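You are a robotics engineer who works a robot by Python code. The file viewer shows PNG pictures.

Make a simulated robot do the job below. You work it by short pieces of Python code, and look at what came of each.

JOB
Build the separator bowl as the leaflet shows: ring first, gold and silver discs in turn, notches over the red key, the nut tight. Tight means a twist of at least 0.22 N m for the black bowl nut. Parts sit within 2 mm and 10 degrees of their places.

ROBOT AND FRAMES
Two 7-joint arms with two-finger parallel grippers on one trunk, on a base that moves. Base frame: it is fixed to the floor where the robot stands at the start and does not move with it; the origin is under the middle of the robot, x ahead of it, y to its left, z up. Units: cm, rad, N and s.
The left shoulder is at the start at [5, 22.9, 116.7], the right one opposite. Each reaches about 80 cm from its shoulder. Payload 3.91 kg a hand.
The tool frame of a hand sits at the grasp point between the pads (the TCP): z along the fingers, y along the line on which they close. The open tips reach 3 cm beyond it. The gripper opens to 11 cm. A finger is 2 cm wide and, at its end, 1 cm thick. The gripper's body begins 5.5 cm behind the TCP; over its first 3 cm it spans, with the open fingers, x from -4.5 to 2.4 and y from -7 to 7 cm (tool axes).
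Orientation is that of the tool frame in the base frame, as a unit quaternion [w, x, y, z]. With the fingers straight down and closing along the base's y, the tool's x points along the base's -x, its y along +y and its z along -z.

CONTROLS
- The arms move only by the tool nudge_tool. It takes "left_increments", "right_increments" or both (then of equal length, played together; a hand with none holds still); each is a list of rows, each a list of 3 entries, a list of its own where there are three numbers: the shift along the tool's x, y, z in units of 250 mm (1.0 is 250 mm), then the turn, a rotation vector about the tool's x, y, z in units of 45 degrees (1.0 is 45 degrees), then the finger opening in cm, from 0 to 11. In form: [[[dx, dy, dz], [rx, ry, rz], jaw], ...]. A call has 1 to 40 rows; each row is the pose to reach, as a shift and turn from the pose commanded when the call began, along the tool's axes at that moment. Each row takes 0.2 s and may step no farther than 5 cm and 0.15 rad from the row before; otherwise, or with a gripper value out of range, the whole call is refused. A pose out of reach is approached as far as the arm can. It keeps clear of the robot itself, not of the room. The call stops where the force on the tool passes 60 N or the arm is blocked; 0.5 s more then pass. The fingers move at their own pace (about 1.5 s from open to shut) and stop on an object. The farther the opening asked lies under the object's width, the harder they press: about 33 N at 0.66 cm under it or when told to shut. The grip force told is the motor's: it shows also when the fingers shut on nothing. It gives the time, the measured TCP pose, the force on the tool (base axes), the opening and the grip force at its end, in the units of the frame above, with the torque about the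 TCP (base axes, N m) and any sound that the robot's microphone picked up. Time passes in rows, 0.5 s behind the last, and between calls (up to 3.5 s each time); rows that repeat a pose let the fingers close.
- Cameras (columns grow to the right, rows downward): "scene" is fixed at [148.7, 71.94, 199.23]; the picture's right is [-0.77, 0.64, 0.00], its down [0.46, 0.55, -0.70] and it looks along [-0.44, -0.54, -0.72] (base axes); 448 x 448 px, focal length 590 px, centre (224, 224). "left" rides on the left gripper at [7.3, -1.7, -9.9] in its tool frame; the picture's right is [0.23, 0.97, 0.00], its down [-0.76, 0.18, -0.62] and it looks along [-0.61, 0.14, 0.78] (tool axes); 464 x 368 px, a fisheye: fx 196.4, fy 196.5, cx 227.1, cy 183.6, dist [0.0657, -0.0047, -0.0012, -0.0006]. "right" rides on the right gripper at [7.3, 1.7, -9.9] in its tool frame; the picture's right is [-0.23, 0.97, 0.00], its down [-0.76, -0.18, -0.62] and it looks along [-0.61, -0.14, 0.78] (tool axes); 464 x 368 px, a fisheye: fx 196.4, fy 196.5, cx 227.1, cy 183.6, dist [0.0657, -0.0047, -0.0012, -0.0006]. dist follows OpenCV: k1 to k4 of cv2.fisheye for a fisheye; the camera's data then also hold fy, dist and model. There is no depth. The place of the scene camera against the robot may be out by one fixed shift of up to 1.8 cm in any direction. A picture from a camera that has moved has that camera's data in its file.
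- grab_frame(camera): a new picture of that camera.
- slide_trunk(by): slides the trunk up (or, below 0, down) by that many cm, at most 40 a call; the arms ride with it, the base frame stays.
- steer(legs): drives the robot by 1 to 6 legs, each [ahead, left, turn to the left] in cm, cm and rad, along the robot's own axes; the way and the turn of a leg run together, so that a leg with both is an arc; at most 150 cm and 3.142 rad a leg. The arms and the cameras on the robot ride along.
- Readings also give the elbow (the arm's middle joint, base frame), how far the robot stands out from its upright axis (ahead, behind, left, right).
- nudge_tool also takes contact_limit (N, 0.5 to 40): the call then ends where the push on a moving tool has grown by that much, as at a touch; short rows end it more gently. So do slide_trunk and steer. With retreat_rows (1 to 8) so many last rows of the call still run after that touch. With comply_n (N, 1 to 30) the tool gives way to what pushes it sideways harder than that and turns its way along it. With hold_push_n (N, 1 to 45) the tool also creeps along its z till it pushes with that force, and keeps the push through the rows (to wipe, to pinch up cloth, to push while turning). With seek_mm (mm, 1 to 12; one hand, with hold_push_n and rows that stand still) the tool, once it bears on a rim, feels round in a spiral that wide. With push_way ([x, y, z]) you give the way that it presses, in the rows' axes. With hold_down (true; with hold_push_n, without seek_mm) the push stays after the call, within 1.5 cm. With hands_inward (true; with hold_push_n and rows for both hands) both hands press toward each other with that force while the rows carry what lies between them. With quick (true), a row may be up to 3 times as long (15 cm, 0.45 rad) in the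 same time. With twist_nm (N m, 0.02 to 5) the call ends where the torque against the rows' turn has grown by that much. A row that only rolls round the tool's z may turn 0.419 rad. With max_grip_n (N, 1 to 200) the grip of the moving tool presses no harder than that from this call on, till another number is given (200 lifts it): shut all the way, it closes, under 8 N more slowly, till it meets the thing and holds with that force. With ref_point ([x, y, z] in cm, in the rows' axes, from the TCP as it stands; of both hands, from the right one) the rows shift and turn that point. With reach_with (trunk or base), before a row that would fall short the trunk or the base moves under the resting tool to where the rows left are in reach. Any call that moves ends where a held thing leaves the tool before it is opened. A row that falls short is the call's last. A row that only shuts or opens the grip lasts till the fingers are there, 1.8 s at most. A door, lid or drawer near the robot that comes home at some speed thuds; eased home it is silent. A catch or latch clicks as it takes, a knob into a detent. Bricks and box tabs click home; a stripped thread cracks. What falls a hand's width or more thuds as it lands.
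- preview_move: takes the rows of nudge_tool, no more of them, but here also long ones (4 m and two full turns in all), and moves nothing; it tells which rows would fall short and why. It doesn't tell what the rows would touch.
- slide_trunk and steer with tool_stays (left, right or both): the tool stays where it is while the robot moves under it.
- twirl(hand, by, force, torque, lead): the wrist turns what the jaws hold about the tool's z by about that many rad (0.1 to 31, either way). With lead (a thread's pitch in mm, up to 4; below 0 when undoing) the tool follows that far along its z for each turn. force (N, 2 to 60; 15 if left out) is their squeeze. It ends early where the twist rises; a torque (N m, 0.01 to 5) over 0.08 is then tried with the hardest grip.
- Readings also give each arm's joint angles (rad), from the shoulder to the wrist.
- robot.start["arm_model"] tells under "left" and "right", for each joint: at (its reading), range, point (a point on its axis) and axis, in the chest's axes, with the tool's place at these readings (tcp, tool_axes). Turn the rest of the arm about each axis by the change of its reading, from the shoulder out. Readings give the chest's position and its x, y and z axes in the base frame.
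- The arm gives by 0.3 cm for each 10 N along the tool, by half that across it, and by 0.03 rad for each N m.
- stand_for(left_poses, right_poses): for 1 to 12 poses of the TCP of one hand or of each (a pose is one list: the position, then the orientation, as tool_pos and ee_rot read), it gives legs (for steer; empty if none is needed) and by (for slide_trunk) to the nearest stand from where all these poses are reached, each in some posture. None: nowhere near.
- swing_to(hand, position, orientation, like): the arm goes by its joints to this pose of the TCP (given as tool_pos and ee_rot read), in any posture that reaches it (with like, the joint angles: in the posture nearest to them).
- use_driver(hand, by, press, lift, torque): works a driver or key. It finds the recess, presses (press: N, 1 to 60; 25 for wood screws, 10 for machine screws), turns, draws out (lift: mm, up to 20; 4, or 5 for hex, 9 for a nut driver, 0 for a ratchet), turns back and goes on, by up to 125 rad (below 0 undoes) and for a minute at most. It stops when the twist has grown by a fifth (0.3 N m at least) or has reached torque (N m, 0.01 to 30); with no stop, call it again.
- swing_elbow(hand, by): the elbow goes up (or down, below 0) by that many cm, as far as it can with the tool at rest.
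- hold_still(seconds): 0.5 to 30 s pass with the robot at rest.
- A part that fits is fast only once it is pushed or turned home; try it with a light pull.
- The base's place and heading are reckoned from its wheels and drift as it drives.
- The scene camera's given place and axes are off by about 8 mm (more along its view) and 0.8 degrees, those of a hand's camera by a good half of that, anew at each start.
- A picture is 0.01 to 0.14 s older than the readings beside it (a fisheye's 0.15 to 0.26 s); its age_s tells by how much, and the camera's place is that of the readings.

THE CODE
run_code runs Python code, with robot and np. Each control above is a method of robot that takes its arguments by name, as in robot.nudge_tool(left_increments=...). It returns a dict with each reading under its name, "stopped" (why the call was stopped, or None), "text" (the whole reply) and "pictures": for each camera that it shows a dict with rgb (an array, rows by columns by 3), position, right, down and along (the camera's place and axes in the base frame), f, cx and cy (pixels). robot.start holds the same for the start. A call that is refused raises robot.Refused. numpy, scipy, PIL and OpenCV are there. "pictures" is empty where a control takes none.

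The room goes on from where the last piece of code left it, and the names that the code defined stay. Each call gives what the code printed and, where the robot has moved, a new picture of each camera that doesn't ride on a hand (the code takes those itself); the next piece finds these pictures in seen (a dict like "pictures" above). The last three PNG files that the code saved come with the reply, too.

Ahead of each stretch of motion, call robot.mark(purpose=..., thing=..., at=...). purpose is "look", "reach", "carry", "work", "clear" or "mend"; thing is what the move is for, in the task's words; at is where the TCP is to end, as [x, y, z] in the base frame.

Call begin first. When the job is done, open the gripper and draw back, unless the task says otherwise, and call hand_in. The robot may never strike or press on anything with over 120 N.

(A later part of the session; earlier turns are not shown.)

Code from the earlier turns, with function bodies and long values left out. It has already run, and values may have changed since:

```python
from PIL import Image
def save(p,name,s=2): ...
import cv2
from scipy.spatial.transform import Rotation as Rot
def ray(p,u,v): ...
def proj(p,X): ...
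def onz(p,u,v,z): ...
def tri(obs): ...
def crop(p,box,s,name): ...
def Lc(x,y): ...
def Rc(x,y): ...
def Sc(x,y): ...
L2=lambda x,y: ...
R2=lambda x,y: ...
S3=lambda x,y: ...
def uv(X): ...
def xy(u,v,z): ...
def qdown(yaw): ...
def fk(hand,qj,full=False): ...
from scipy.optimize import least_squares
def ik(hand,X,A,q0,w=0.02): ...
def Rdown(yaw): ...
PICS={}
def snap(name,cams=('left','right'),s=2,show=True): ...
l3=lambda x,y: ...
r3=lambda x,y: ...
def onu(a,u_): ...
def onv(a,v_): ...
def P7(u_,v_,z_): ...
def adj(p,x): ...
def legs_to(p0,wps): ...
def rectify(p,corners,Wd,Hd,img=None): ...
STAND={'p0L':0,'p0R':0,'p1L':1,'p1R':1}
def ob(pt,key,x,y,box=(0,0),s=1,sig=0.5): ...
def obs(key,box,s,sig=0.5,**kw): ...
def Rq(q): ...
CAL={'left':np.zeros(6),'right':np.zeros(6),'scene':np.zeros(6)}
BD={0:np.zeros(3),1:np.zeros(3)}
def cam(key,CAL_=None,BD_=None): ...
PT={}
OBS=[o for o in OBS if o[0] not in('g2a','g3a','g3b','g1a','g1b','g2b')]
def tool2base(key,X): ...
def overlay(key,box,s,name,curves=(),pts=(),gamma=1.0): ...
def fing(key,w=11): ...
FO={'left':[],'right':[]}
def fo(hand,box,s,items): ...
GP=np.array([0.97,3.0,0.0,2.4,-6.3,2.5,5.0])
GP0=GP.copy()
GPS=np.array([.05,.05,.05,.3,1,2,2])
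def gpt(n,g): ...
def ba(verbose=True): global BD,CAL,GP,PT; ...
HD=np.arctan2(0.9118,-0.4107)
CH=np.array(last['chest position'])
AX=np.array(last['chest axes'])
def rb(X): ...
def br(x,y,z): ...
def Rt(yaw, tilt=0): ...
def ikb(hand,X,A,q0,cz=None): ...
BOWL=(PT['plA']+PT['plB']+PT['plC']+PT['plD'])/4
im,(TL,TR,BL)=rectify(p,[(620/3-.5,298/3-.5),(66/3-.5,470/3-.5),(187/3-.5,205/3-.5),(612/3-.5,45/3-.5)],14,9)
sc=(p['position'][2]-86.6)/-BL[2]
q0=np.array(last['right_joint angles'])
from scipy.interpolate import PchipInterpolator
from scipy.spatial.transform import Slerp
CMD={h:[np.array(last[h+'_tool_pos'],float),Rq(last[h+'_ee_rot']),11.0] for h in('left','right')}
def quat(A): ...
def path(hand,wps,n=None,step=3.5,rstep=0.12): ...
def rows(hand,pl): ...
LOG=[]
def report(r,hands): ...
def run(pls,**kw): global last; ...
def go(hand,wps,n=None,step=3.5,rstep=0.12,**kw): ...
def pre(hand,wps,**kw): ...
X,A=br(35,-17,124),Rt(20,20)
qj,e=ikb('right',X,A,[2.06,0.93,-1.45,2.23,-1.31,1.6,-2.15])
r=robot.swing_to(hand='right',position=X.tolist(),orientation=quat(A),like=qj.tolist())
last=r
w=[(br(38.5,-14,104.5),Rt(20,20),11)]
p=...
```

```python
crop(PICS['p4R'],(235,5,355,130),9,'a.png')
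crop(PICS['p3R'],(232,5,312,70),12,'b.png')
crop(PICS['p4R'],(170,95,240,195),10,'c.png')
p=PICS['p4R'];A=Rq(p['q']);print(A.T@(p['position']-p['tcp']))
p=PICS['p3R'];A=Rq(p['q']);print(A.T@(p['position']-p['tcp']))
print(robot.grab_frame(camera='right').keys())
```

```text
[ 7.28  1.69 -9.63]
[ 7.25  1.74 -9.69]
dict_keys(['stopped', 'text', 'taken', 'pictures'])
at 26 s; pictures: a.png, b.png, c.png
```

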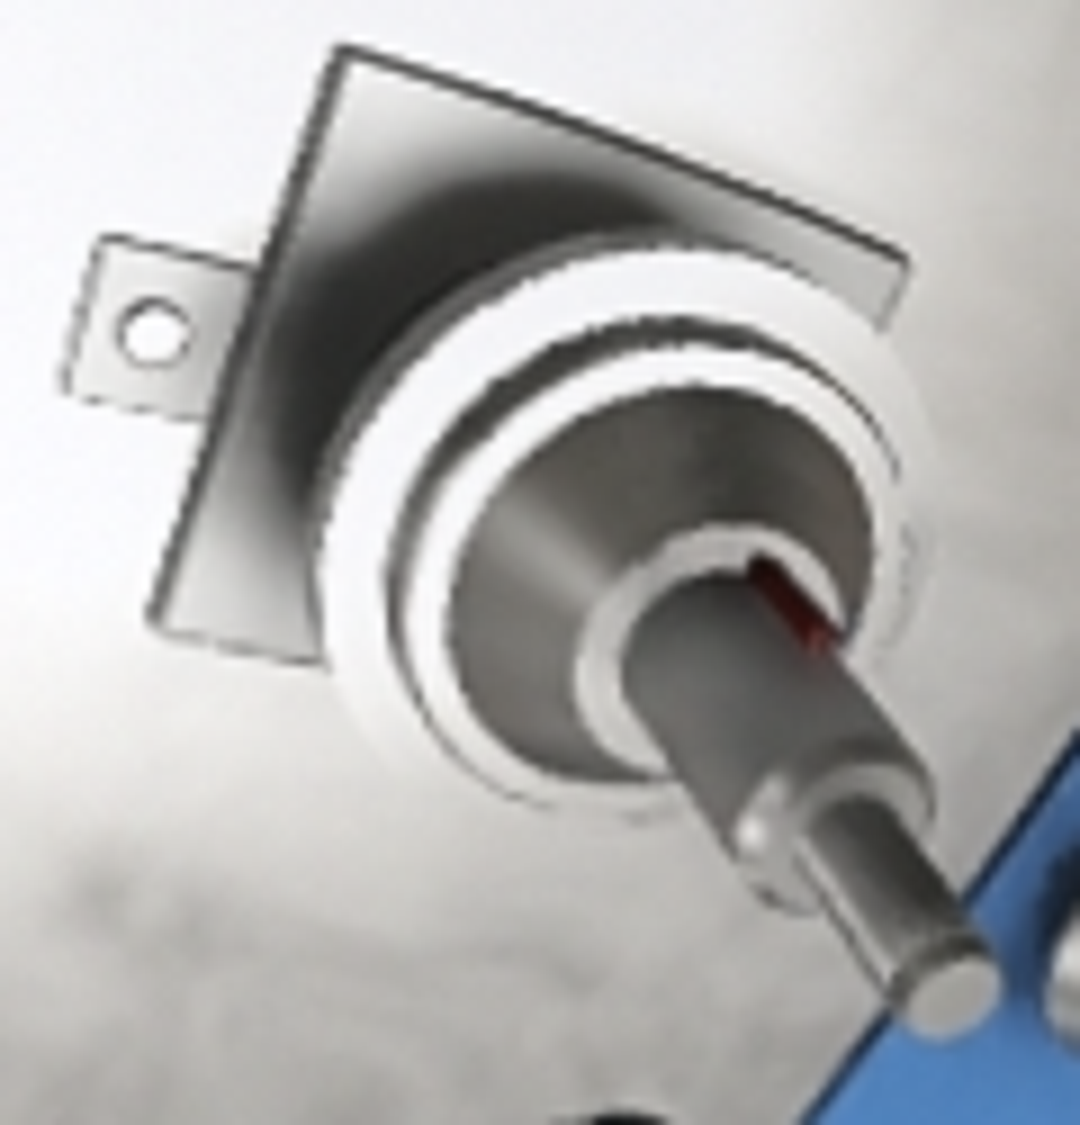

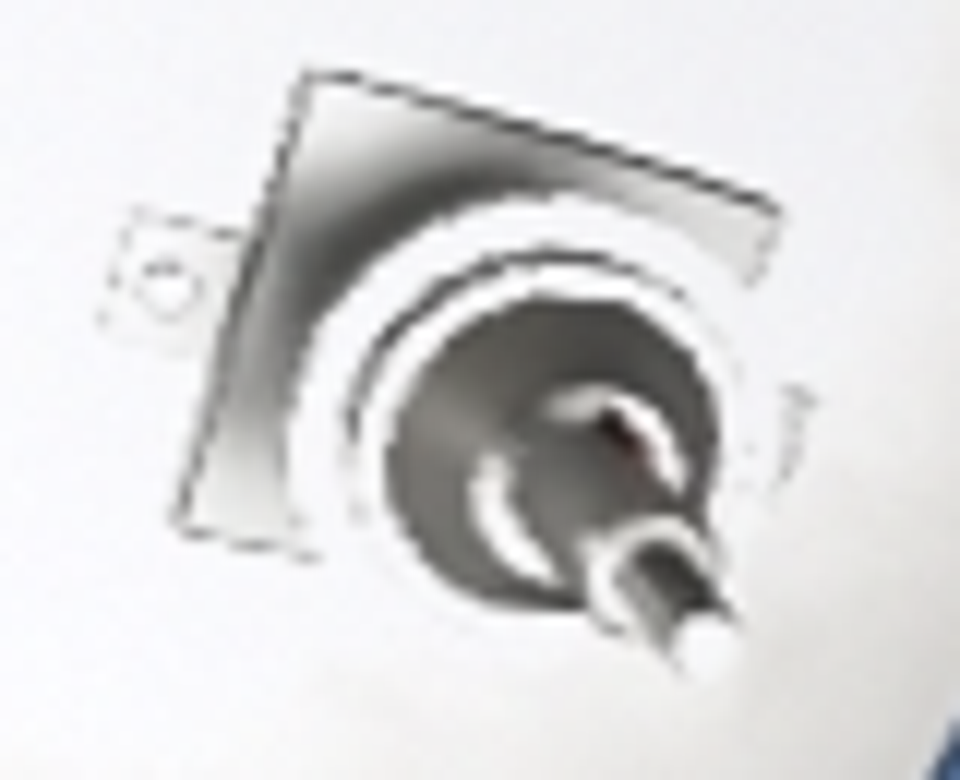

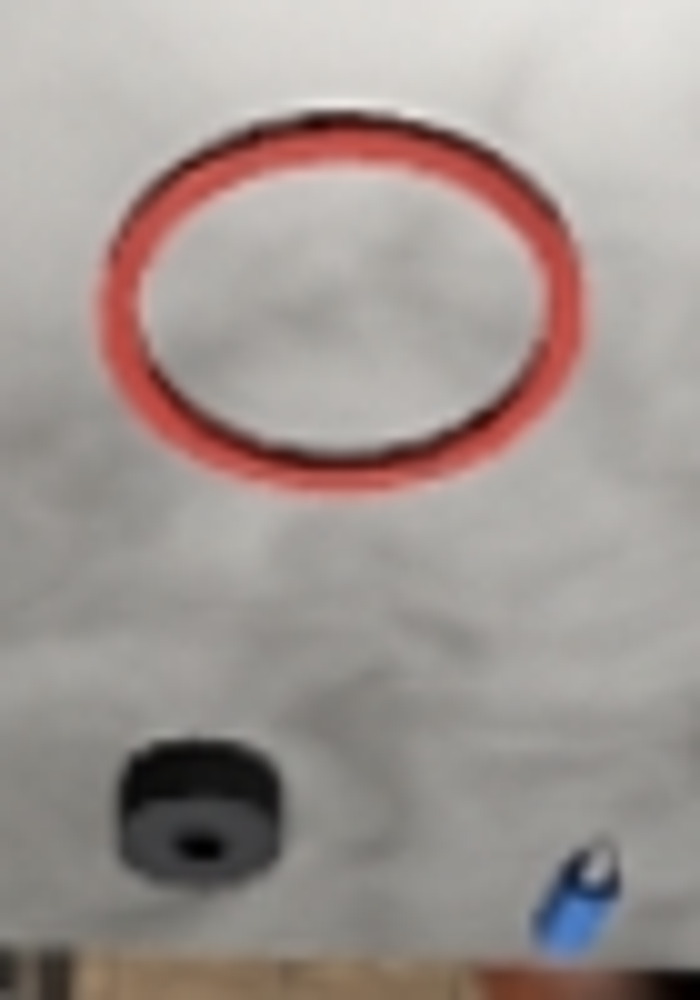

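```python
p=robot.grab_frame(camera='left')['pictures']['left'];print(p['position'],PICS['p2L']['position'])
obs('p4R',(235,5),9,plC=(347,57),plA=(907,264),plD=(160,630),tab1=(155,334),sp=(951,997))
obs('p3R',(232,5),12,plC=(310,78),plA=(780,212),plD=(182,526),tab1=(170,292),sp=(708,648))
obs('p4R',(170,95),10,nut=(201,847))
obs('p4R',(0,0),3,ms1=(986,418),tray=(275,441))
obs('p3R',(0,0),3,ms1=(912,294),ms2=(1108,49),mcA=(884,301),tray=(397,298),nut=(607,386),ring=(646,254))
obs('p2R',(0,0),3,tray=(606,430))
obs('p2L',(0,0),3,tray=(296,293))
obs('S',(172,180),18,sp=(480,103),tab1=(280,1000),plC=(88,828))
ba()
def circ(c,r,z,n=72,a0=0,a1=360):
    a=np.radians(np.linspace(a0,a1,n,endpoint=False))+HD
    return np.c_[c[0]+r*np.cos(a),c[1]+r*np.sin(a),np.full(n,z)]
def fitcirc(key,box,s,px,c):
    p=cam(key); R_=[ray(p,box[0]+x/s-.5,box[1]+y/s-.5) for x,y in px]
    def f(v): return [np.linalg.norm((o+d*(v[1]-o[2])/d[2])[:2]-c[:2])-v[0] for o,d in R_]
    s_=least_squares(f,[2,92]); return s_.x,np.std(s_.fun)
print('axis by plate',(PT['plA']+PT['plD'])/2,'sp',PT['sp'])
E4=dict(flange=[(325,560),(352,440),(440,322),(560,255),(660,246),(790,272),(880,335)],
 ledgeB=[(387,590),(415,470),(500,370),(600,322),(690,315),(790,345)],
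 ledgeT=[(410,600),(440,490),(520,395),(620,347),(700,343),(800,370),(890,460),(450,745),(530,800),(640,822),(910,570)],
 coneB=[(447,630),(480,510),(560,425),(680,383),(790,412),(860,490),(874,560),(490,735),(600,783)],
 coneT=[(573,670),(605,590),(720,522),(810,555),(600,740)],
 tubeB=[(621,670),(650,605),(720,572)],
 top=[(902,1005),(925,968),(965,956),(1000,985),(980,1025),(935,1040)])
for n,px in E4.items(): print(n,fitcirc('p4R',(235,5),9,px,PT['sp']))
```

```text
[ 74.15 -17.12 147.14] [ 74.16 -17.15 147.14]
rms 0.7202134243385063
{'left': array([-0.322, -0.253, -0.129,  0.004,  0.   ,  0.002]), 'right': array([ 0.108,  0.174, -0.59 , -0.007,  0.008, -0.002]), 'scene': array([10.579,  0.918,  2.343,  0.002, -0.036, -0.039])} {0: array([-1.811,  1.034,  0.063]), 1: array([-2.276,  0.776,  0.055])} [ 0.948  2.989  0.194  2.294 -6.516  2.594  4.736]
sd [0.034 0.05  0.157 0.002 0.002 0.002 0.032 0.049 0.157 0.002 0.002 0.001]
[array([ 0.31, -0.04,  0.12,  0.29, -0.14,  0.09, -0.22, -0.15, -0.12,
        0.16, -0.07, -0.03,  0.15, -0.1 , -0.16, -0.11]), array([ 0.15,  0.04, -0.07, -0.11,  0.02, -0.16,  0.56,  0.11,  0.22,
       -0.03, -0.14,  0.22, -0.33,  0.  ,  0.1 , -0.12])]
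cL [40.87 11.16 86.59] [0.22 0.19 0.27]
cR [ 58.65 -36.4   86.68] [0.18 0.15 0.3 ]
hood [51.89  1.65 92.81] [0.17 0.16 0.21]
mcA [63.4  -2.64 86.98] [0.15 0.15 0.21]
mcB [48.94 -8.11 87.16] [0.18 0.16 0.26]
mcC [ 73.59 -29.84  86.89] [0.13 0.14 0.26]
ms1 [61.89 -4.94 87.14] [0.15 0.13 0.19]
ms2 [ 66.04 -31.82  87.08] [0.15 0.15 0.25]
nut [80.79 18.28 88.  ] [0.14 0.19 0.2 ]
plA [ 77.93 -18.29  86.95] [0.13 0.12 0.21]
plB [ 74.97 -10.19  86.5 ] [0.2  0.17 0.65]
plC [ 86.21 -15.16  87.23] [0.12 0.11 0.26]
plD [83.16 -7.1  87.2 ] [0.15 0.13 0.31]
ring [84.26  4.56 86.57] [0.13 0.15 0.25]
sp [ 80.51 -12.66  99.87] [0.2  0.11 0.19]
tab1 [ 85.87 -10.71  87.09] [0.13 0.12 0.26]
tray [102.01  17.56  86.86] [0.16 0.27 0.28]
  big ('cR', 'p0L') [-1.15 -0.35]
  big ('cL', 'p0L') [-0.97 -0.26]
  big ('nut', 'p1L') [1.15 0.81]
  big ('plA', 'p1L') [1.12 0.2 ]
  big ('mcA', 'p1R') [-1.2   0.03]
  big ('mcB', 'p1R') [-1.32  0.52]
axis by plate [ 80.54 -12.7   87.08] sp [ 80.51 -12.66  99.87]
flange (array([ 4.15, 91.  ]), np.float64(0.054989165675700474))
ledgeB (array([ 3.33, 91.19]), np.float64(0.013775371575032346))
ledgeT (array([ 3.34, 92.09]), np.float64(0.06021958314279061))
coneB (array([ 2.8, 92.1]), np.float64(0.024701267707061332))
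coneT (array([ 1.68, 93.48]), np.float64(0.017867435998511698))
tubeB (array([ 1.14, 93.61]), np.float64(0.012338331061047625))
top (array([ 0.54, 99.86]), np.float64(0.029061472609242592))
at 26 s; pictures: none, as the robot has not moved
```

```python
r=robot.grab_frame(camera='right');p=r['pictures']['right'];o=PICS['p4R']
with np.printoptions(precision=4): print(p['position'],o['position'],p['along'],o['along'],p['age_s'],o['age_s'],r['taken'])
def shift(a,b,box):
    g=lambda p:cv2.cvtColor(p['rgb'][box[1]:box[3],box[0]:box[2]],cv2.COLOR_RGB2GRAY).astype(np.float32)
    w=np.eye(2,3,dtype=np.float32); cc,w=cv2.findTransformECC(g(a),g(b),w,cv2.MOTION_TRANSLATION); return w[:,2],cc
print(shift(o,p,(235,5,355,125)),shift(o,p,(170,95,240,195)))
print(np.abs(p['rgb'].astype(int)-o['rgb']).mean())
l=robot.grab_frame(camera='left')['pictures']['left']; print(shift(PICS['p2L'],l,(220,8,320,160)))
with np.printoptions(precision=4): print(l['position'],l['along'],PICS['p2L']['along'])
for r in LOG: print(r['left_tool_pos'],r['left_ee_rot'])
save(l,'a.png',3)
```

```text
[ 94.24 -14.57 111.05] [ 94.24 -14.57 111.05] [-0.4818  0.6996 -0.5277] [-0.4818  0.6996 -0.5277] 0.174 0.174 
(array([-0.,  0.], dtype=float32), 0.9999776632669946) (array([-0.,  0.], dtype=float32), 0.9999500846882643)
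2.527052879810095
(array([0.05, 0.09], dtype=float32), 0.9995562999776385)
[ 74.15 -17.12 147.14] [-0.3776  0.4952 -0.7824] [-0.3777  0.4953 -0.7823]
[69.63, -11.04, 137.11] [-0.001, 0.84, -0.543, 0.002]
at 26 s; pictures: a.png
```

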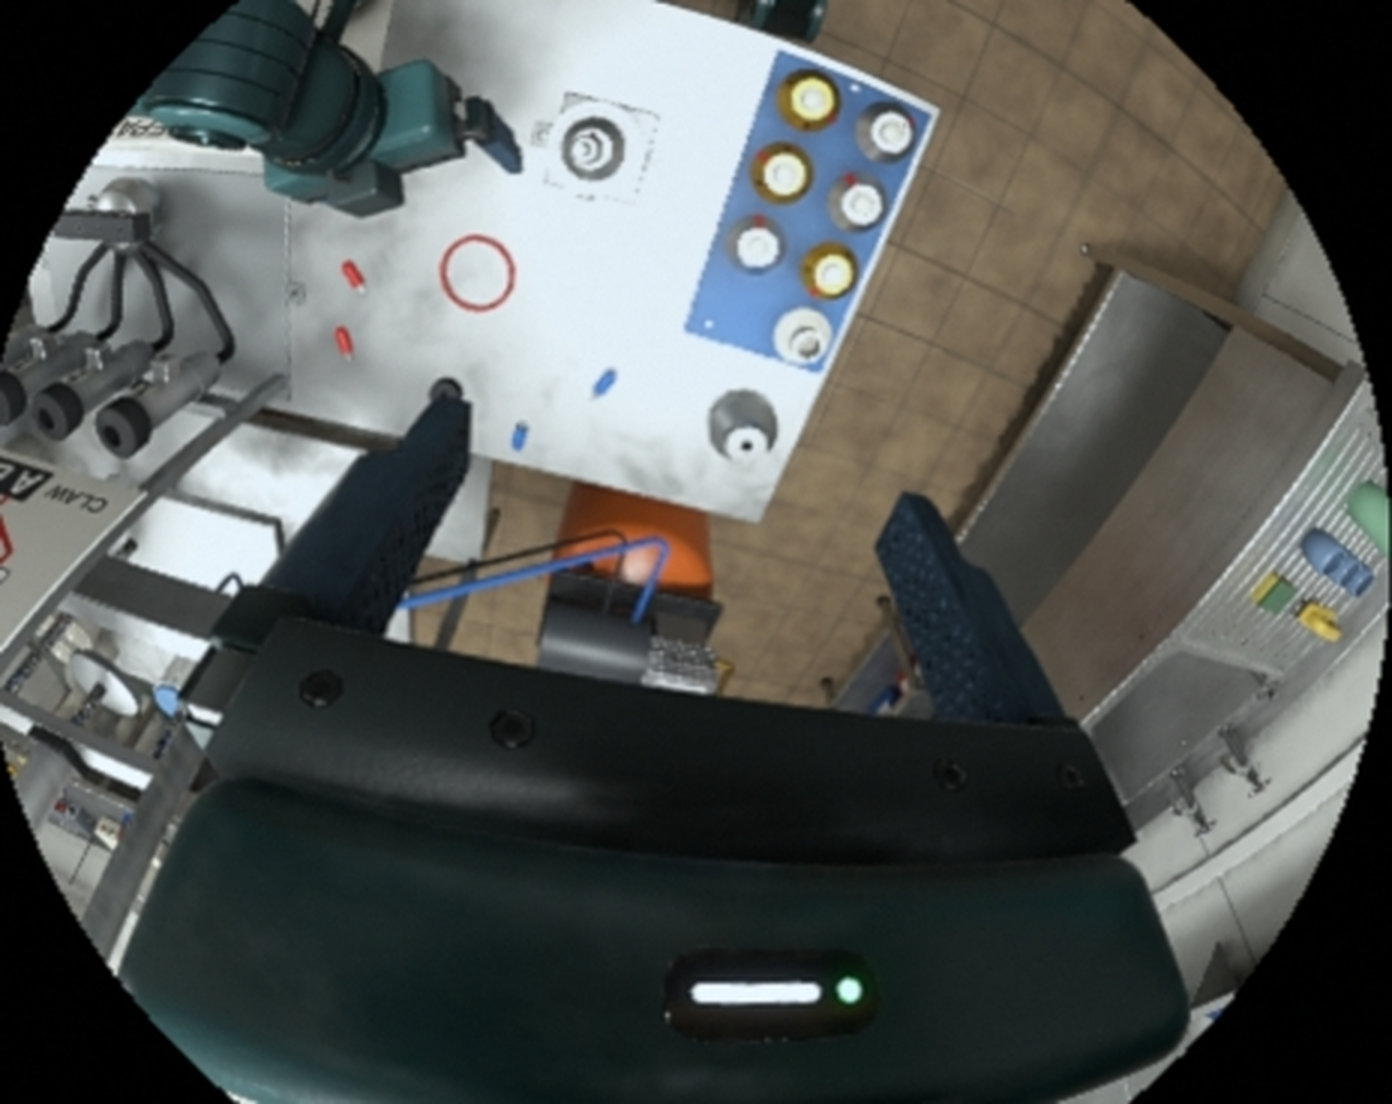

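```python
def path(hand,wps,n=None,step=3.5,rstep=0.12):
    W=[CMD[hand]]+[list(w) for w in wps]
    Ps=np.array([w[0] for w in W]); Rs=Rot.from_matrix([w[1] for w in W]); J=np.array([w[2] for w in W],float)
    d=np.maximum(np.linalg.norm(np.diff(Ps,axis=0),axis=1)/step,(Rs[:-1].inv()*Rs[1:]).magnitude()/rstep)+1e-3
    s=np.r_[0,np.cumsum(d)]
    if n is None: n=int(min(40,max(3,np.ceil(s[-1]*1.1+3))))
    k=np.arange(n); v=np.minimum(1,np.minimum((k+1)/3.,((n-k-.6)/2.8)**2)); t=np.minimum(np.cumsum(v)/v.sum()*s[-1],s[-1])
    Pi=PchipInterpolator(s,Ps)(t); Ri=Slerp(s,Rs)(t).as_matrix(); Ji=np.interp(t,s,J)
    return [(Pi[i],Ri[i],Ji[i]) for i in range(n)]
Z=np.array([0,0,1.])
def at(c,z): return np.array([c[0],c[1],z],float)
w=[(at(PT['ring'],93.0),Rt(10,0),10)]
pre('right',w)
go('right',w)
snap('p5',('right',),s=3)
```

```text
preview every row is in reach
right at [ 49.78 -14.48  92.83] err [ 0.11  0.13 -0.16] rot err deg [ 0.18  0.14 -0.2 ] F [-0.17 -0.14  0.  ] T [-0.01  0.03  0.03] w 10.15 0.1 j [1.4, 0.546, -1.758, 1.494, -1.696, 1.286, -2.334] elbow [ 32.13 -37.49 120.86]
t 28.5 chest [91.38, -46.62, 125.57] stopped None ['stops so far: 1']
at 29 s; pictures: scene, p5R.png
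```

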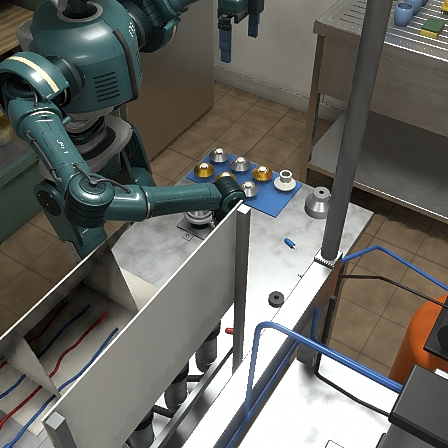

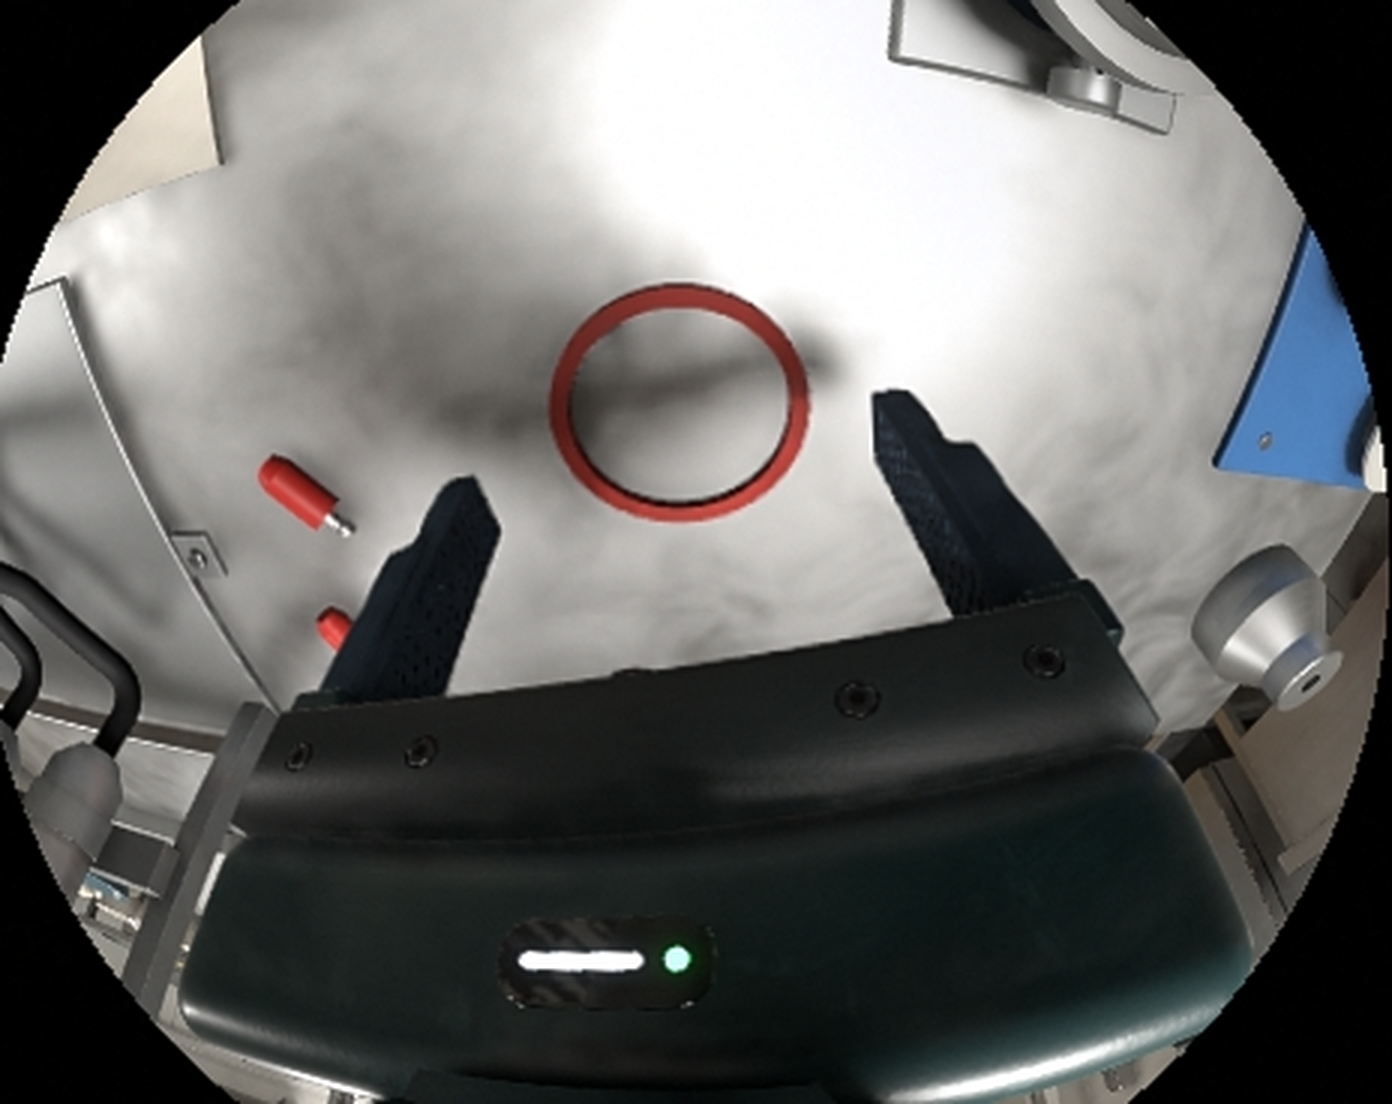

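```python
from scipy.ndimage import map_coordinates,gaussian_filter1d
def rays(p,px):
    px=np.atleast_2d(px)
    if p.get('model')=='fisheye':
        xd=(px[:,0]-p['cx'])/p['f']; yd=(px[:,1]-p['cy'])/p['fy']; td=np.hypot(xd,yd); t=td.copy(); k=p['dist']
        for i in range(6): t-=(t*(1+k[0]*t**2+k[1]*t**4+k[2]*t**6+k[3]*t**8)-td)/(1+3*k[0]*t**2+5*k[1]*t**4+7*k[2]*t**6+9*k[3]*t**8)
        s=np.sin(t)/np.maximum(td,1e-9); D=np.c_[xd*s,yd*s,np.cos(t)]
    else:
        D=np.c_[(px[:,0]-p['cx'])/p['f'],(px[:,1]-p['cy'])/p['f'],np.ones(len(px))];D/=np.linalg.norm(D,axis=1)[:,None]
    return D@np.array([p['right'],p['down'],p['along']])
def backz(p,px,z):
    D=rays(p,px); return p['position']+D*((z-p['position'][2])/D[:,2])[:,None]
def edges(key,c,r,z,arc=(0,180),pol=0,ch=(.33,.34,.33),rng=2.5,n=72,thr=8,ang=None):
    """arc: |angle from the camera's side| range; pol +1: brighter outward"""
    p=cam(key); img=PICS[key]['rgb'].astype(float)@np.array(ch)
    a0=np.arctan2(*(p['position'][:2]-c[:2])[::-1]); da=np.linspace(-180,180,n,endpoint=False)
    da=da[(abs(da)>=arc[0])&(abs(da)<=arc[1])] if ang is None else np.array(ang); a=a0+np.radians(da)
    C=lambda rr,aa:np.c_[c[0]+rr*np.cos(aa),c[1]+rr*np.sin(aa),np.full(len(aa),z)]
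    m=proj(p,C(r,a)); t=proj(p,C(r,a+.01))-m; t/=np.linalg.norm(t,axis=1)[:,None]; nn=np.c_[t[:,1],-t[:,0]]
    sc=((proj(p,C(r+.01,a))-m)*nn).sum(1)/.01; nn*=np.sign(sc)[:,None]; sc=abs(sc)
    s=np.arange(-rng-2,rng+2.01,.1); out=[]
    for i in range(len(a)):
        q=m[i]+s[:,None]*nn[i]
        if q.min()<1 or q[:,0].max()>img.shape[1]-2 or q[:,1].max()>img.shape[0]-2: continue
        g=gaussian_filter1d(map_coordinates(img,[q[:,1],q[:,0]],order=1),6,order=1)*10
        g=abs(g) if pol==0 else g*pol
        g=g[20:-20]; k=g.argmax()
        if g[k]>thr and 0<k<len(g)-1: out.append([*q[k+20],sc[i]])
    return np.array(out).reshape(-1,3)
def eres(p,E,c,r,z): return (np.linalg.norm(backz(p,E[:,:2],z)[:,:2]-c[:2],axis=1)-r)*E[:,2]
M={'zt':np.array([86.4]),'ringc':PT['ring'][:2].copy(),'ringd':np.array([3.9,3.35,.35]),'bc':PT['sp'][:2].copy(),
   'flange':np.array([4.15,91.1]),'ledgeB':np.array([3.33,91.19]),'coneB':np.array([2.8,92.1]),'coneT':np.array([1.68,93.48]),'tubeB':np.array([1.14,93.6])}
CF={'roN':lambda M:(M['ringc'],M['ringd'][0],M['zt'][0]),'roF':lambda M:(M['ringc'],M['ringd'][0],M['zt'][0]+M['ringd'][2]),
    'riN':lambda M:(M['ringc'],M['ringd'][1],M['zt'][0]+M['ringd'][2]),'riF':lambda M:(M['ringc'],M['ringd'][1],M['zt'][0])}
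for n in('flange','ledgeB','coneB','coneT','tubeB'): CF[n]=(lambda n:lambda M:(M['bc'],M[n][0],M[n][1]))(n)
EO={}
def ring_edges(k,rng=2.5):
    for n,arc,pol in(('roN',(0,75),1),('roF',(90,180),1),('riN',(0,75),-1),('riF',(90,180),-1)): EO[k,n]=edges(k,*CF[n](M),arc=arc,pol=pol,ch=(0,.6,.4),rng=rng,n=48)
OFF={}
def cam(key,CAL_=None,BD_=None,OFF_=None):
    p=PICS[key]; CAL_=CAL_ or CAL; BD_=BD_ or BD; OFF_=OFF if OFF_ is None else OFF_
    x=CAL_[p['cam']]
    if 'A' not in p:
        u_,_,vt=np.linalg.svd(np.c_[p['right'],p['down'],p['along']]);p['A']=u_@vt
    A=p['A']; o=p['position']+A@x[:3]; A=A@Rot.from_rotvec(x[3:]).as_matrix()
    if key in STAND:
        b=BD_[STAND[key]]; Rz=Rot.from_euler('z',b[2]).as_matrix(); c0=np.array([70,-10,0.])
        o=Rz@(o-c0)+c0+[b[0],b[1],0];A=Rz@A
    if key in OFF_: o=o+OFF_[key][:3]; A=Rot.from_rotvec(OFF_[key][3:]).as_matrix()@A
    q=dict(p);q['position']=o;q['right'],q['down'],q['along']=A.T
    return q
def mount(h):
    ks=[p for p in PICS.values() if p['cam']==h and 'q' in p]
    for k in PICS: cam(k)
    return np.mean([Rq(p['q']).T@(p['position']-p['tcp']) for p in ks],0),Rot.from_matrix([Rq(p['q']).T@p['A'] for p in ks]).mean().as_matrix()
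def toolcam(h,CAL_=None):
    x=(CAL_ or CAL)[h]; o,A=MOUNT[h]; q=dict(PICS['p2'+h[0].upper()]); q['position']=o+A@x[:3]; q['right'],q['down'],q['along']=(A@Rot.from_rotvec(x[3:]).as_matrix()).T; return q
def camtcp(k):
    p=PICS[k];o,A=MOUNT[p['cam']]; cam(k); At=p['A']@A.T; return p['position']-At@o,At
EXTRA=[lambda M,P:(M['bc']-P['sp'][:2])/.02]
def ba(verbose=True):
    global CAL,BD,GP,MOUNT
    MOUNT={h:mount(h) for h in('left','right')}
    names=sorted({o[0] for o in OBS if sum(1 for b in OBS if b[0]==o[0])>1})
    for n in names:
        if n not in PT: PT[n]=tri([(cam(o[1]),o[2],o[3]) for o in OBS if o[0]==n])[0]
    keys=sorted({o[1] for o in OBS}|{k for k,_ in EO}); G={k:[o for o in OBS if o[1]==k and o[0] in names] for k in keys}
    hk=[k for k in keys if PICS[k]['cam']!='scene']
    mu={k:np.r_[(PICS[k]['tcp']-camtcp(k)[0])/2 if 'q' in PICS[k] else np.zeros(3),0,0,0] for k in hk}
    items=[('C',k,v) for k,v in CAL.items()]+[('B',k,v) for k,v in BD.items()]+[('G',0,GP)]+[('P',n,PT[n]) for n in names]+[('M',k,v) for k,v in M.items()]+[('O',k,OFF.get(k,np.zeros(6))) for k in hk]
    x0=np.concatenate([i[2] for i in items])
    def un(x):
        D={a:{} for a in 'CBGPMO'};i=0
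        for a,k,v in items: D[a][k]=x[i:i+len(v)];i+=len(v)
        return D
    def fres(C_,g_): return [((proj(toolcam(h,C_),[gpt(o[0],g_) for o in FO[h]])-[o[1:] for o in FO[h]])).ravel() for h in('left','right')]
    rob=lambda r:np.sign(r)*np.sqrt(2*(np.sqrt(1+r*r)-1)+1e-18)
    def f(x):
        D=un(x); res=[]; cs={k:cam(k,D['C'],D['B'],D['O']) for k in keys}
        for k in keys:
            g=G[k]
            if g: res.append(rob(((proj(cs[k],[D['P'][o[0]] for o in g])-[o[2:4] for o in g])/np.array([[o[4]] for o in g])).ravel()))
        for (k,n),E in EO.items():
            if len(E): res.append(rob(eres(cs[k],E,*CF[n](D['M']))/.4)*.6)
        res+=[a/.4 for a in fres(D['C'],D['G'][0])]
        res+= [x[:3]/.3,x[3:6]/.006,x[6:9]/.3,x[9:12]/.006,x[12:15]/8,x[15:18]/.05,x[18:24]/[5,5,.1,5,5,.1],(D['G'][0]-GP0)/GPS,(x-x0)/10]
        res+=[(D['O'][k]-mu[k])/[.05,.05,.05,.0012,.0012,.0012] for k in hk]+[np.atleast_1d(e(D['M'],D['P'])) for e in EXTRA]
        return np.concatenate(res)
    s=least_squares(f,x0,x_scale='jac',max_nfev=15)
    D=un(s.x); CAL,BD,GP=D['C'],D['B'],D['G'][0];PT.update(D['P']);M.update(D['M']);OFF.update(D['O'])
    SD=un(np.sqrt(np.diag(np.linalg.inv(s.jac.T@s.jac))))
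    if verbose:
        with np.printoptions(precision=3):
            print('rms',np.sqrt(np.mean(s.fun**2)),GP)
            for h in('left','right'):print(h,CAL[h],SD['C'][h],MOUNT[h][0],toolcam(h)['position'])
            for k in M: print(k,M[k],SD['M'][k])
            print({k:OFF[k][:3].round(2).tolist() for k in hk})
        print('sp',PT['sp'],SD['P']['sp'])
        print({k:round(float(np.sqrt(np.mean(eres(cam(k[0]),E,*CF[k[1]](M))**2))),2) for k,E in EO.items() if len(E)})
        for o in OBS:
            if o[0] in names:
                e=proj(cam(o[1]),PT[o[0]])[0]-o[2:4]
                if np.linalg.norm(e)>1.2: print('  big',o[:2],e)
obs('p5R',(0,0),3,ms1=(1266,440),tray=(198,559),hood=(1311,682),plD=(900,57),plB=(1171,131),mcA=(1218,468))
OBS=[o for o in OBS if not(o[0]=='ring' and o[1] in('p2L','p2R','p3R'))]
for k in('p2L','p2R','p3R','p4R','p5R'): ring_edges(k,2.0 if k<'p4' else 3)
for k in('p2R','p3R','p4R'): EO[k,'coneB']=edges(k,*CF['coneB'](M),arc=(0,125),pol=1,n=36)
EO['p2L','coneB']=edges('p2L',*CF['coneB'](M),pol=1,n=36)
k='p4R'
EO[k,'coneT']=edges(k,*CF['coneT'](M),arc=(0,100),pol=-1,n=24,rng=1.5);EO[k,'tubeB']=edges(k,*CF['tubeB'](M),ang=np.arange(-40,70,15),pol=1,rng=1.5)
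EO[k,'ledgeB']=edges(k,*CF['ledgeB'](M),arc=(0,60),pol=1,n=36,rng=1.5);EO[k,'flange']=edges(k,*CF['flange'](M),arc=(0,50),pol=-1,n=36,rng=1.5)
EXTRA+=[lambda M,P:(M['flange'][1]-M['ledgeB'][1])/.02,lambda M,P:(M['coneT'][1]-M['tubeB'][1])/.02]
import time;t0=time.time();ba();print(time.time()-t0)
overlay('p5R',(170,80,285,185),8,'a.png',[circ(*CF[n](M)) for n in('roN','roF','riN','riF')])
```

```text
rms 0.3290503903513089 [ 0.926  2.984  0.057  2.287 -6.318  2.512  4.586]
left [-0.241 -0.342  0.118 -0.     0.002  0.003] [0.026 0.039 0.096 0.002 0.002 0.001] [ 7.318 -1.697 -9.938] [ 7.452 -1.976 -9.633]
right [ 0.054  0.066 -0.141 -0.008  0.012 -0.001] [0.023 0.038 0.096 0.002 0.001 0.001] [ 7.345  1.73  -9.698] [ 7.368  1.79  -9.85 ]
zt [85.932] [0.117]
ringc [83.925  4.93 ] [0.054 0.073]
ringd [4.021 3.427 0.45 ] [0.018 0.016 0.054]
bc [ 80.262 -12.453] [0.064 0.064]
flange [ 4.224 90.971] [0.07  0.197]
ledgeB [ 3.385 90.972] [0.069 0.197]
coneB [ 2.804 91.724] [0.016 0.121]
coneT [ 1.702 93.195] [0.035 0.132]
tubeB [ 1.149 93.194] [0.053 0.133]
{'p0L': [-0.0, -0.01, 0.01], 'p0R': [0.0, 0.01, 0.01], 'p1L': [-0.05, 0.05, 0.06], 'p1R': [0.04, -0.07, -0.04], 'p2L': [-0.01, 0.04, -0.04], 'p2R': [-0.07, -0.01, 0.05], 'p3R': [0.06, -0.02, -0.03], 'p4R': [0.0, -0.06, 0.0], 'p5R': [0.02, 0.05, -0.05]}
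sp [ 80.26 -12.45  99.49] [0.07 0.07 0.11]
{('p2L', 'roN'): 0.11, ('p2L', 'roF'): 0.15, ('p2L', 'riN'): 0.15, ('p2L', 'riF'): 0.11, ('p2R', 'roN'): 0.22, ('p2R', 'roF'): 0.1, ('p2R', 'riN'): 0.13, ('p2R', 'riF'): 0.15, ('p3R', 'roN'): 0.11, ('p3R', 'roF'): 0.11, ('p3R', 'riN'): 0.09, ('p3R', 'riF'): 0.11, ('p4R', 'roN'): 0.13, ('p4R', 'roF'): 0.42, ('p4R', 'riN'): 0.16, ('p4R', 'riF'): 0.12, ('p5R', 'roN'): 0.16, ('p5R', 'roF'): 0.18, ('p5R', 'riN'): 0.21, ('p5R', 'riF'): 0.26, ('p2R', 'coneB'): 0.16, ('p3R', 'coneB'): 0.16, ('p4R', 'coneB'): 0.24, ('p2L', 'coneB'): 0.27, ('p4R', 'coneT'): 0.19, ('p4R', 'tubeB'): 0.1, ('p4R', 'ledgeB'): 0.16, ('p4R', 'flange'): 0.14}
8.145823240280151
at 29 s; pictures: a.png
```

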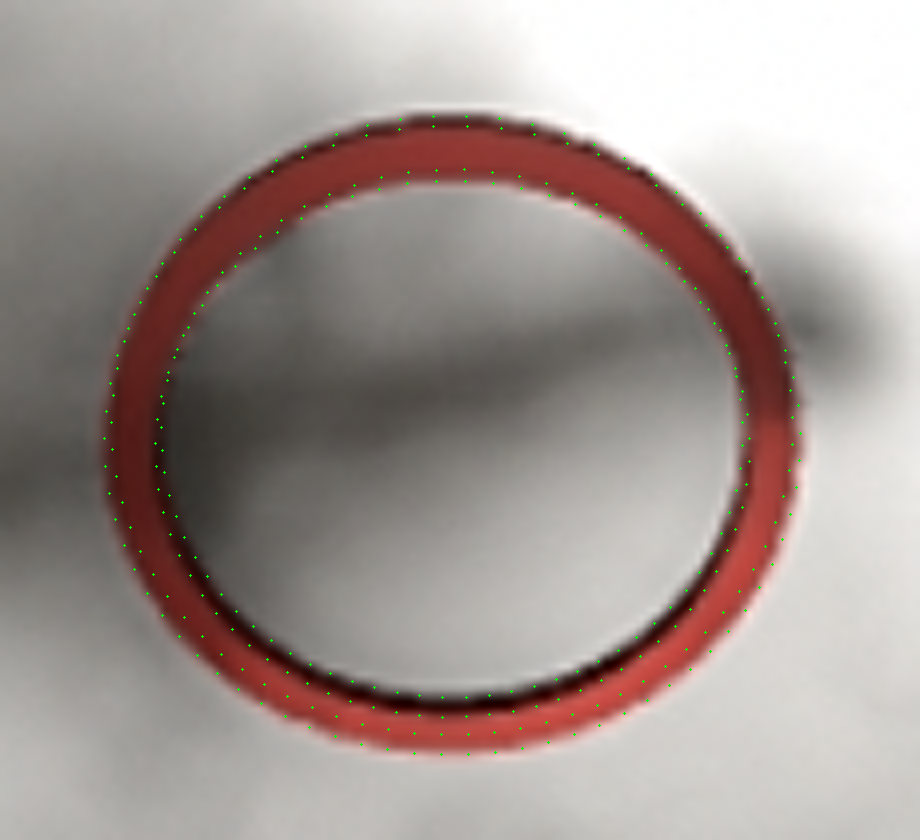

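```python
c=M['ringc']
robot.mark(purpose='reach',thing='ring',at=at(c,89.0).tolist())
r=go('right',[(at(c,90.2),Rt(10,0),9.2),(at(c,89.05),Rt(10,0),9.0)],n=9,contact_limit=4)
snap('p6',('right',),s=3)
print(camtcp('p6R')[0],r['right_tool_pos'])
```

```text
right at [ 50.2  -14.39  89.02] err [ 0.06  0.06 -0.02] rot err deg [-0.32  0.04 -0.04] F [ 0.39 -0.83 -0.  ] T [ 0.01  0.02 -0.01] w 9.15 0.1 j [1.333, 0.497, -1.78, 1.405, -1.737, 1.225, -2.354] elbow [ 32.13 -36.26 118.42]
t 30.8 chest [91.38, -46.61, 125.57] stopped None ['stops so far: 1']
[83.9   4.79 89.23] [83.85, 4.96, 89.03]
at 31 s; pictures: scene, p6R.png
```

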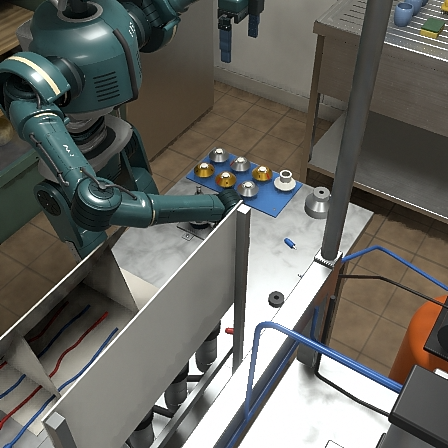

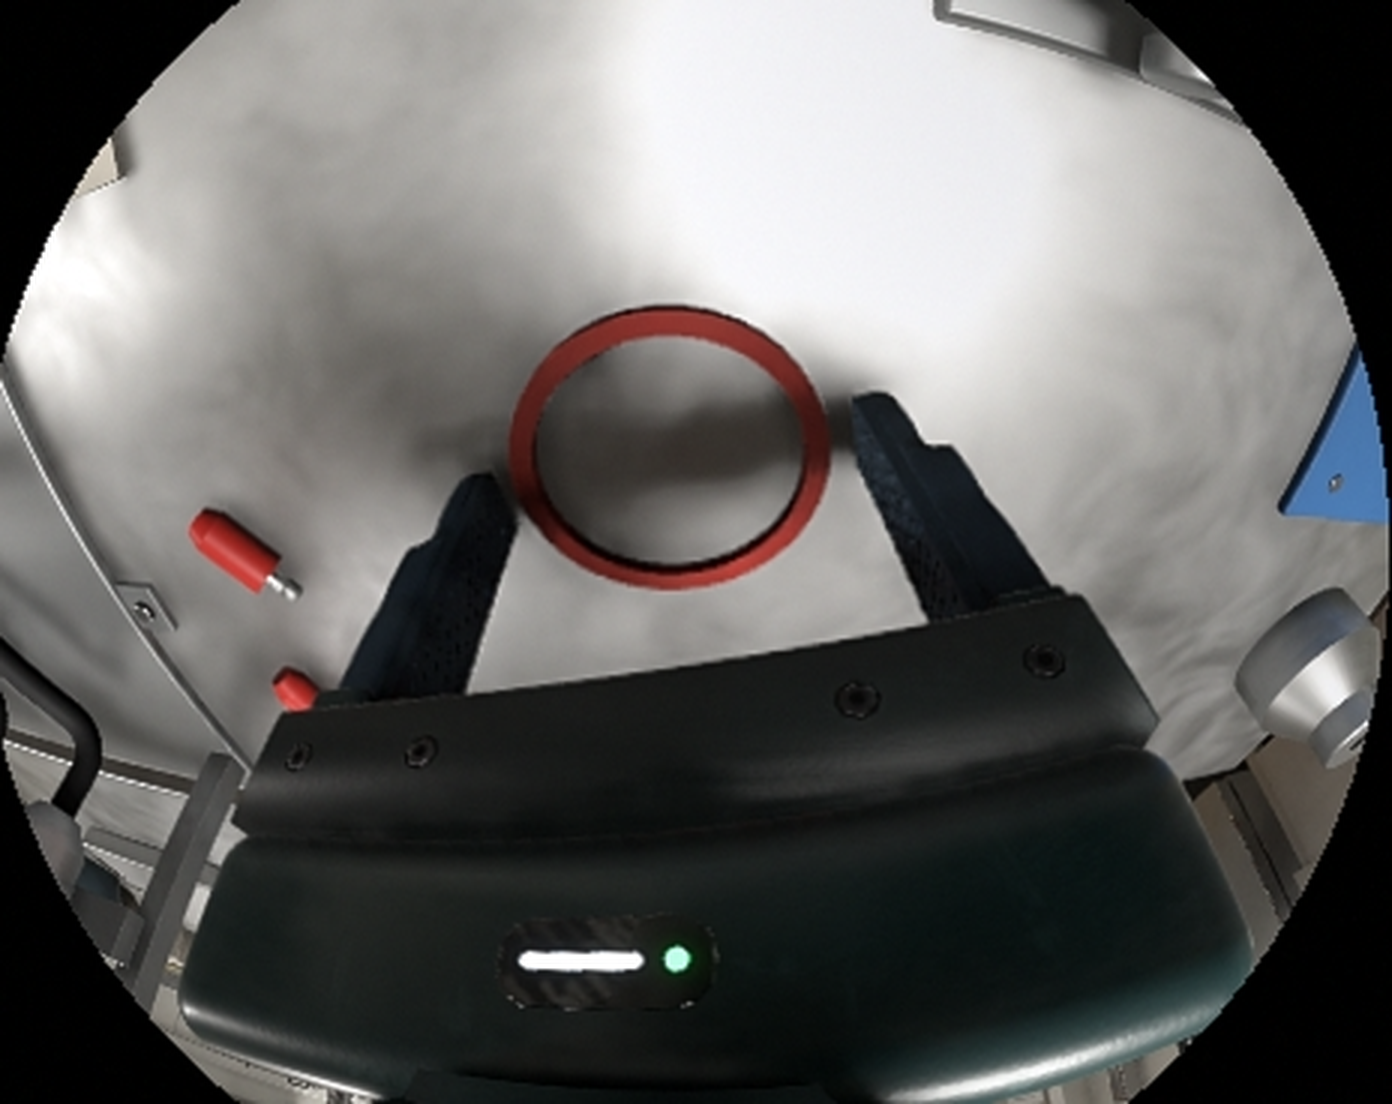

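```python
obs('p6R',(0,0),3,ms1=(1336,483),tray=(145,611))
ring_edges('p6R',3)
ba()
def edges3(p,rgb,c,Rm,r,dz,ang,pol,ch,rng=2.5,thr=6):
    img=rgb.astype(float)@np.array(ch); a=np.radians(np.array(ang,float))
    C=lambda rr,aa:c+np.c_[rr*np.cos(aa),rr*np.sin(aa),np.full(len(aa),dz)]@Rm.T
    m=proj(p,C(r,a)); t=proj(p,C(r,a+.01))-m; t/=np.linalg.norm(t,axis=1)[:,None]; nn=np.c_[t[:,1],-t[:,0]]
    sc=((proj(p,C(r+.01,a))-m)*nn).sum(1)/.01; nn*=np.sign(sc)[:,None]; sc=abs(sc)
    s=np.arange(-rng-2,rng+2.01,.1); out=[]
    for i in range(len(a)):
        q=m[i]+s[:,None]*nn[i]
        g=gaussian_filter1d(map_coordinates(img,[q[:,1],q[:,0]],order=1),6,order=1)*10
        g=abs(g) if pol==0 else g*pol
        g=g[20:-20]; k=g.argmax()
        if g[k]>thr and 0<k<len(g)-1: out.append([*q[k+20],sc[i]])
    return np.array(out).reshape(-1,3)
def eres3(p,E,c,Rm,r,dz):
    D=rays(p,E[:,:2])@Rm; o=(p['position']-c)@Rm
    X=o+D*((dz-o[2])/D[:,2])[:,None]; return (np.hypot(X[:,0],X[:,1])-r)*E[:,2]
def Rxy(a): return Rot.from_rotvec([a[0],a[1],0]).as_matrix()
def inhand(key,spec,x0,tiltsig=.05,zsig=1,name=None,box=(160,85,290,215),rngs=(4,2)):
    p=toolcam(PICS[key]['cam']); rgb=PICS[key]['rgb']; x=np.array(x0,float)
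    for rng in rngs:
        Es=[edges3(p,rgb,x[:3],Rxy(x[3:]),*sp,rng=rng) for sp in spec]
        f=lambda v:np.concatenate([eres3(p,E,v[:3],Rxy(v[3:]),sp[0],sp[1])/.3 for E,sp in zip(Es,spec) if len(E)]+[v[3:]/tiltsig,[(v[2]-x0[2])/zsig]])
        s=least_squares(f,x,loss='cauchy');x=s.x
    if name:
        sc=8; im=cv2.resize(rgb[box[1]:box[3],box[0]:box[2]],None,fx=sc,fy=sc,interpolation=cv2.INTER_CUBIC).copy()
        for E,sp in zip(Es,spec):
            a=np.radians(np.arange(0,360,5)); m=proj(p,x[:3]+np.c_[sp[0]*np.cos(a),sp[0]*np.sin(a),np.full(len(a),sp[1])]@Rxy(x[3:]).T)
            for b in (m+.5-box[:2])*sc: cv2.circle(im,(int(b[0]),int(b[1])),1,(0,255,0),-1)
            for b in (E[:,:2]+.5-box[:2])*sc: cv2.circle(im,(int(b[0]),int(b[1])),2,(0,0,255),-1)
        Image.fromarray(im).save(name)
    print(key,'in hand',x[:3],'tilt deg',np.degrees(x[3:]),'med res px',round(np.median(abs(s.fun))*.3,2),[len(E) for E in Es])
    return x
def ringspec():
    ro,ri,h=M['ringd']; red=(1,-.6,-.4); g=(0,.6,.4)
    return [(ro,0,np.arange(-55,60,6),1,g),(ro,-h,np.arange(125,240,6),1,g),(ri,-h,np.arange(-70,75,6),-1,g),(ri,0,np.arange(100,265,6),-1,g)]
x=inhand('p6R',ringspec(),[0,0,3.1,0,0],tiltsig=.004,name='a.png')
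```

```text
rms 0.3356254247071553 [ 0.926  2.982  0.062  2.287 -6.332  2.513  4.589]
left [-0.242 -0.334  0.103  0.     0.002  0.003] [0.026 0.037 0.094 0.002 0.002 0.001] [ 7.318 -1.697 -9.938] [ 7.454 -1.978 -9.65 ]
right [ 0.051  0.079 -0.112 -0.007  0.012 -0.001] [0.022 0.036 0.094 0.001 0.001 0.001] [ 7.373  1.74  -9.732] [ 7.37   1.792 -9.869]
zt [85.97] [0.105]
ringc [83.943  4.907] [0.044 0.064]
ringd [4.021 3.42  0.432] [0.015 0.014 0.036]
bc [ 80.284 -12.461] [0.059 0.059]
flange [ 4.22 91.  ] [0.07  0.195]
ledgeB [ 3.382 91.001] [0.069 0.195]
coneB [ 2.802 91.753] [0.016 0.117]
coneT [ 1.701 93.222] [0.035 0.129]
tubeB [ 1.148 93.222] [0.053 0.13 ]
{'p0L': [-0.0, -0.01, 0.01], 'p0R': [0.0, 0.01, 0.01], 'p1L': [-0.05, 0.05, 0.06], 'p1R': [0.02, -0.07, -0.02], 'p2L': [-0.01, 0.04, -0.04], 'p2R': [-0.07, -0.03, 0.07], 'p3R': [0.07, -0.03, -0.02], 'p4R': [0.02, -0.08, 0.02], 'p5R': [0.04, 0.02, -0.02], 'p6R': [-0.05, 0.09, -0.1]}
sp [ 80.28 -12.46  99.52] [0.06 0.06 0.11]
{('p2L', 'roN'): 0.11, ('p2L', 'roF'): 0.16, ('p2L', 'riN'): 0.14, ('p2L', 'riF'): 0.1, ('p2R', 'roN'): 0.22, ('p2R', 'roF'): 0.1, ('p2R', 'riN'): 0.14, ('p2R', 'riF'): 0.16, ('p3R', 'roN'): 0.11, ('p3R', 'roF'): 0.11, ('p3R', 'riN'): 0.09, ('p3R', 'riF'): 0.12, ('p4R', 'roN'): 0.13, ('p4R', 'roF'): 0.41, ('p4R', 'riN'): 0.17, ('p4R', 'riF'): 0.12, ('p5R', 'roN'): 0.17, ('p5R', 'roF'): 0.18, ('p5R', 'riN'): 0.21, ('p5R', 'riF'): 0.26, ('p2R', 'coneB'): 0.16, ('p3R', 'coneB'): 0.16, ('p4R', 'coneB'): 0.23, ('p2L', 'coneB'): 0.27, ('p4R', 'coneT'): 0.19, ('p4R', 'tubeB'): 0.1, ('p4R', 'ledgeB'): 0.16, ('p4R', 'flange'): 0.14, ('p6R', 'roN'): 0.22, ('p6R', 'roF'): 0.19, ('p6R', 'riN'): 0.61, ('p6R', 'riF'): 0.15}
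p6R in hand [ 0.05 -0.06  3.13] tilt deg [-0.09 -0.11] med res px 0.11 [20, 20, 22, 28]
at 31 s; pictures: a.png
```

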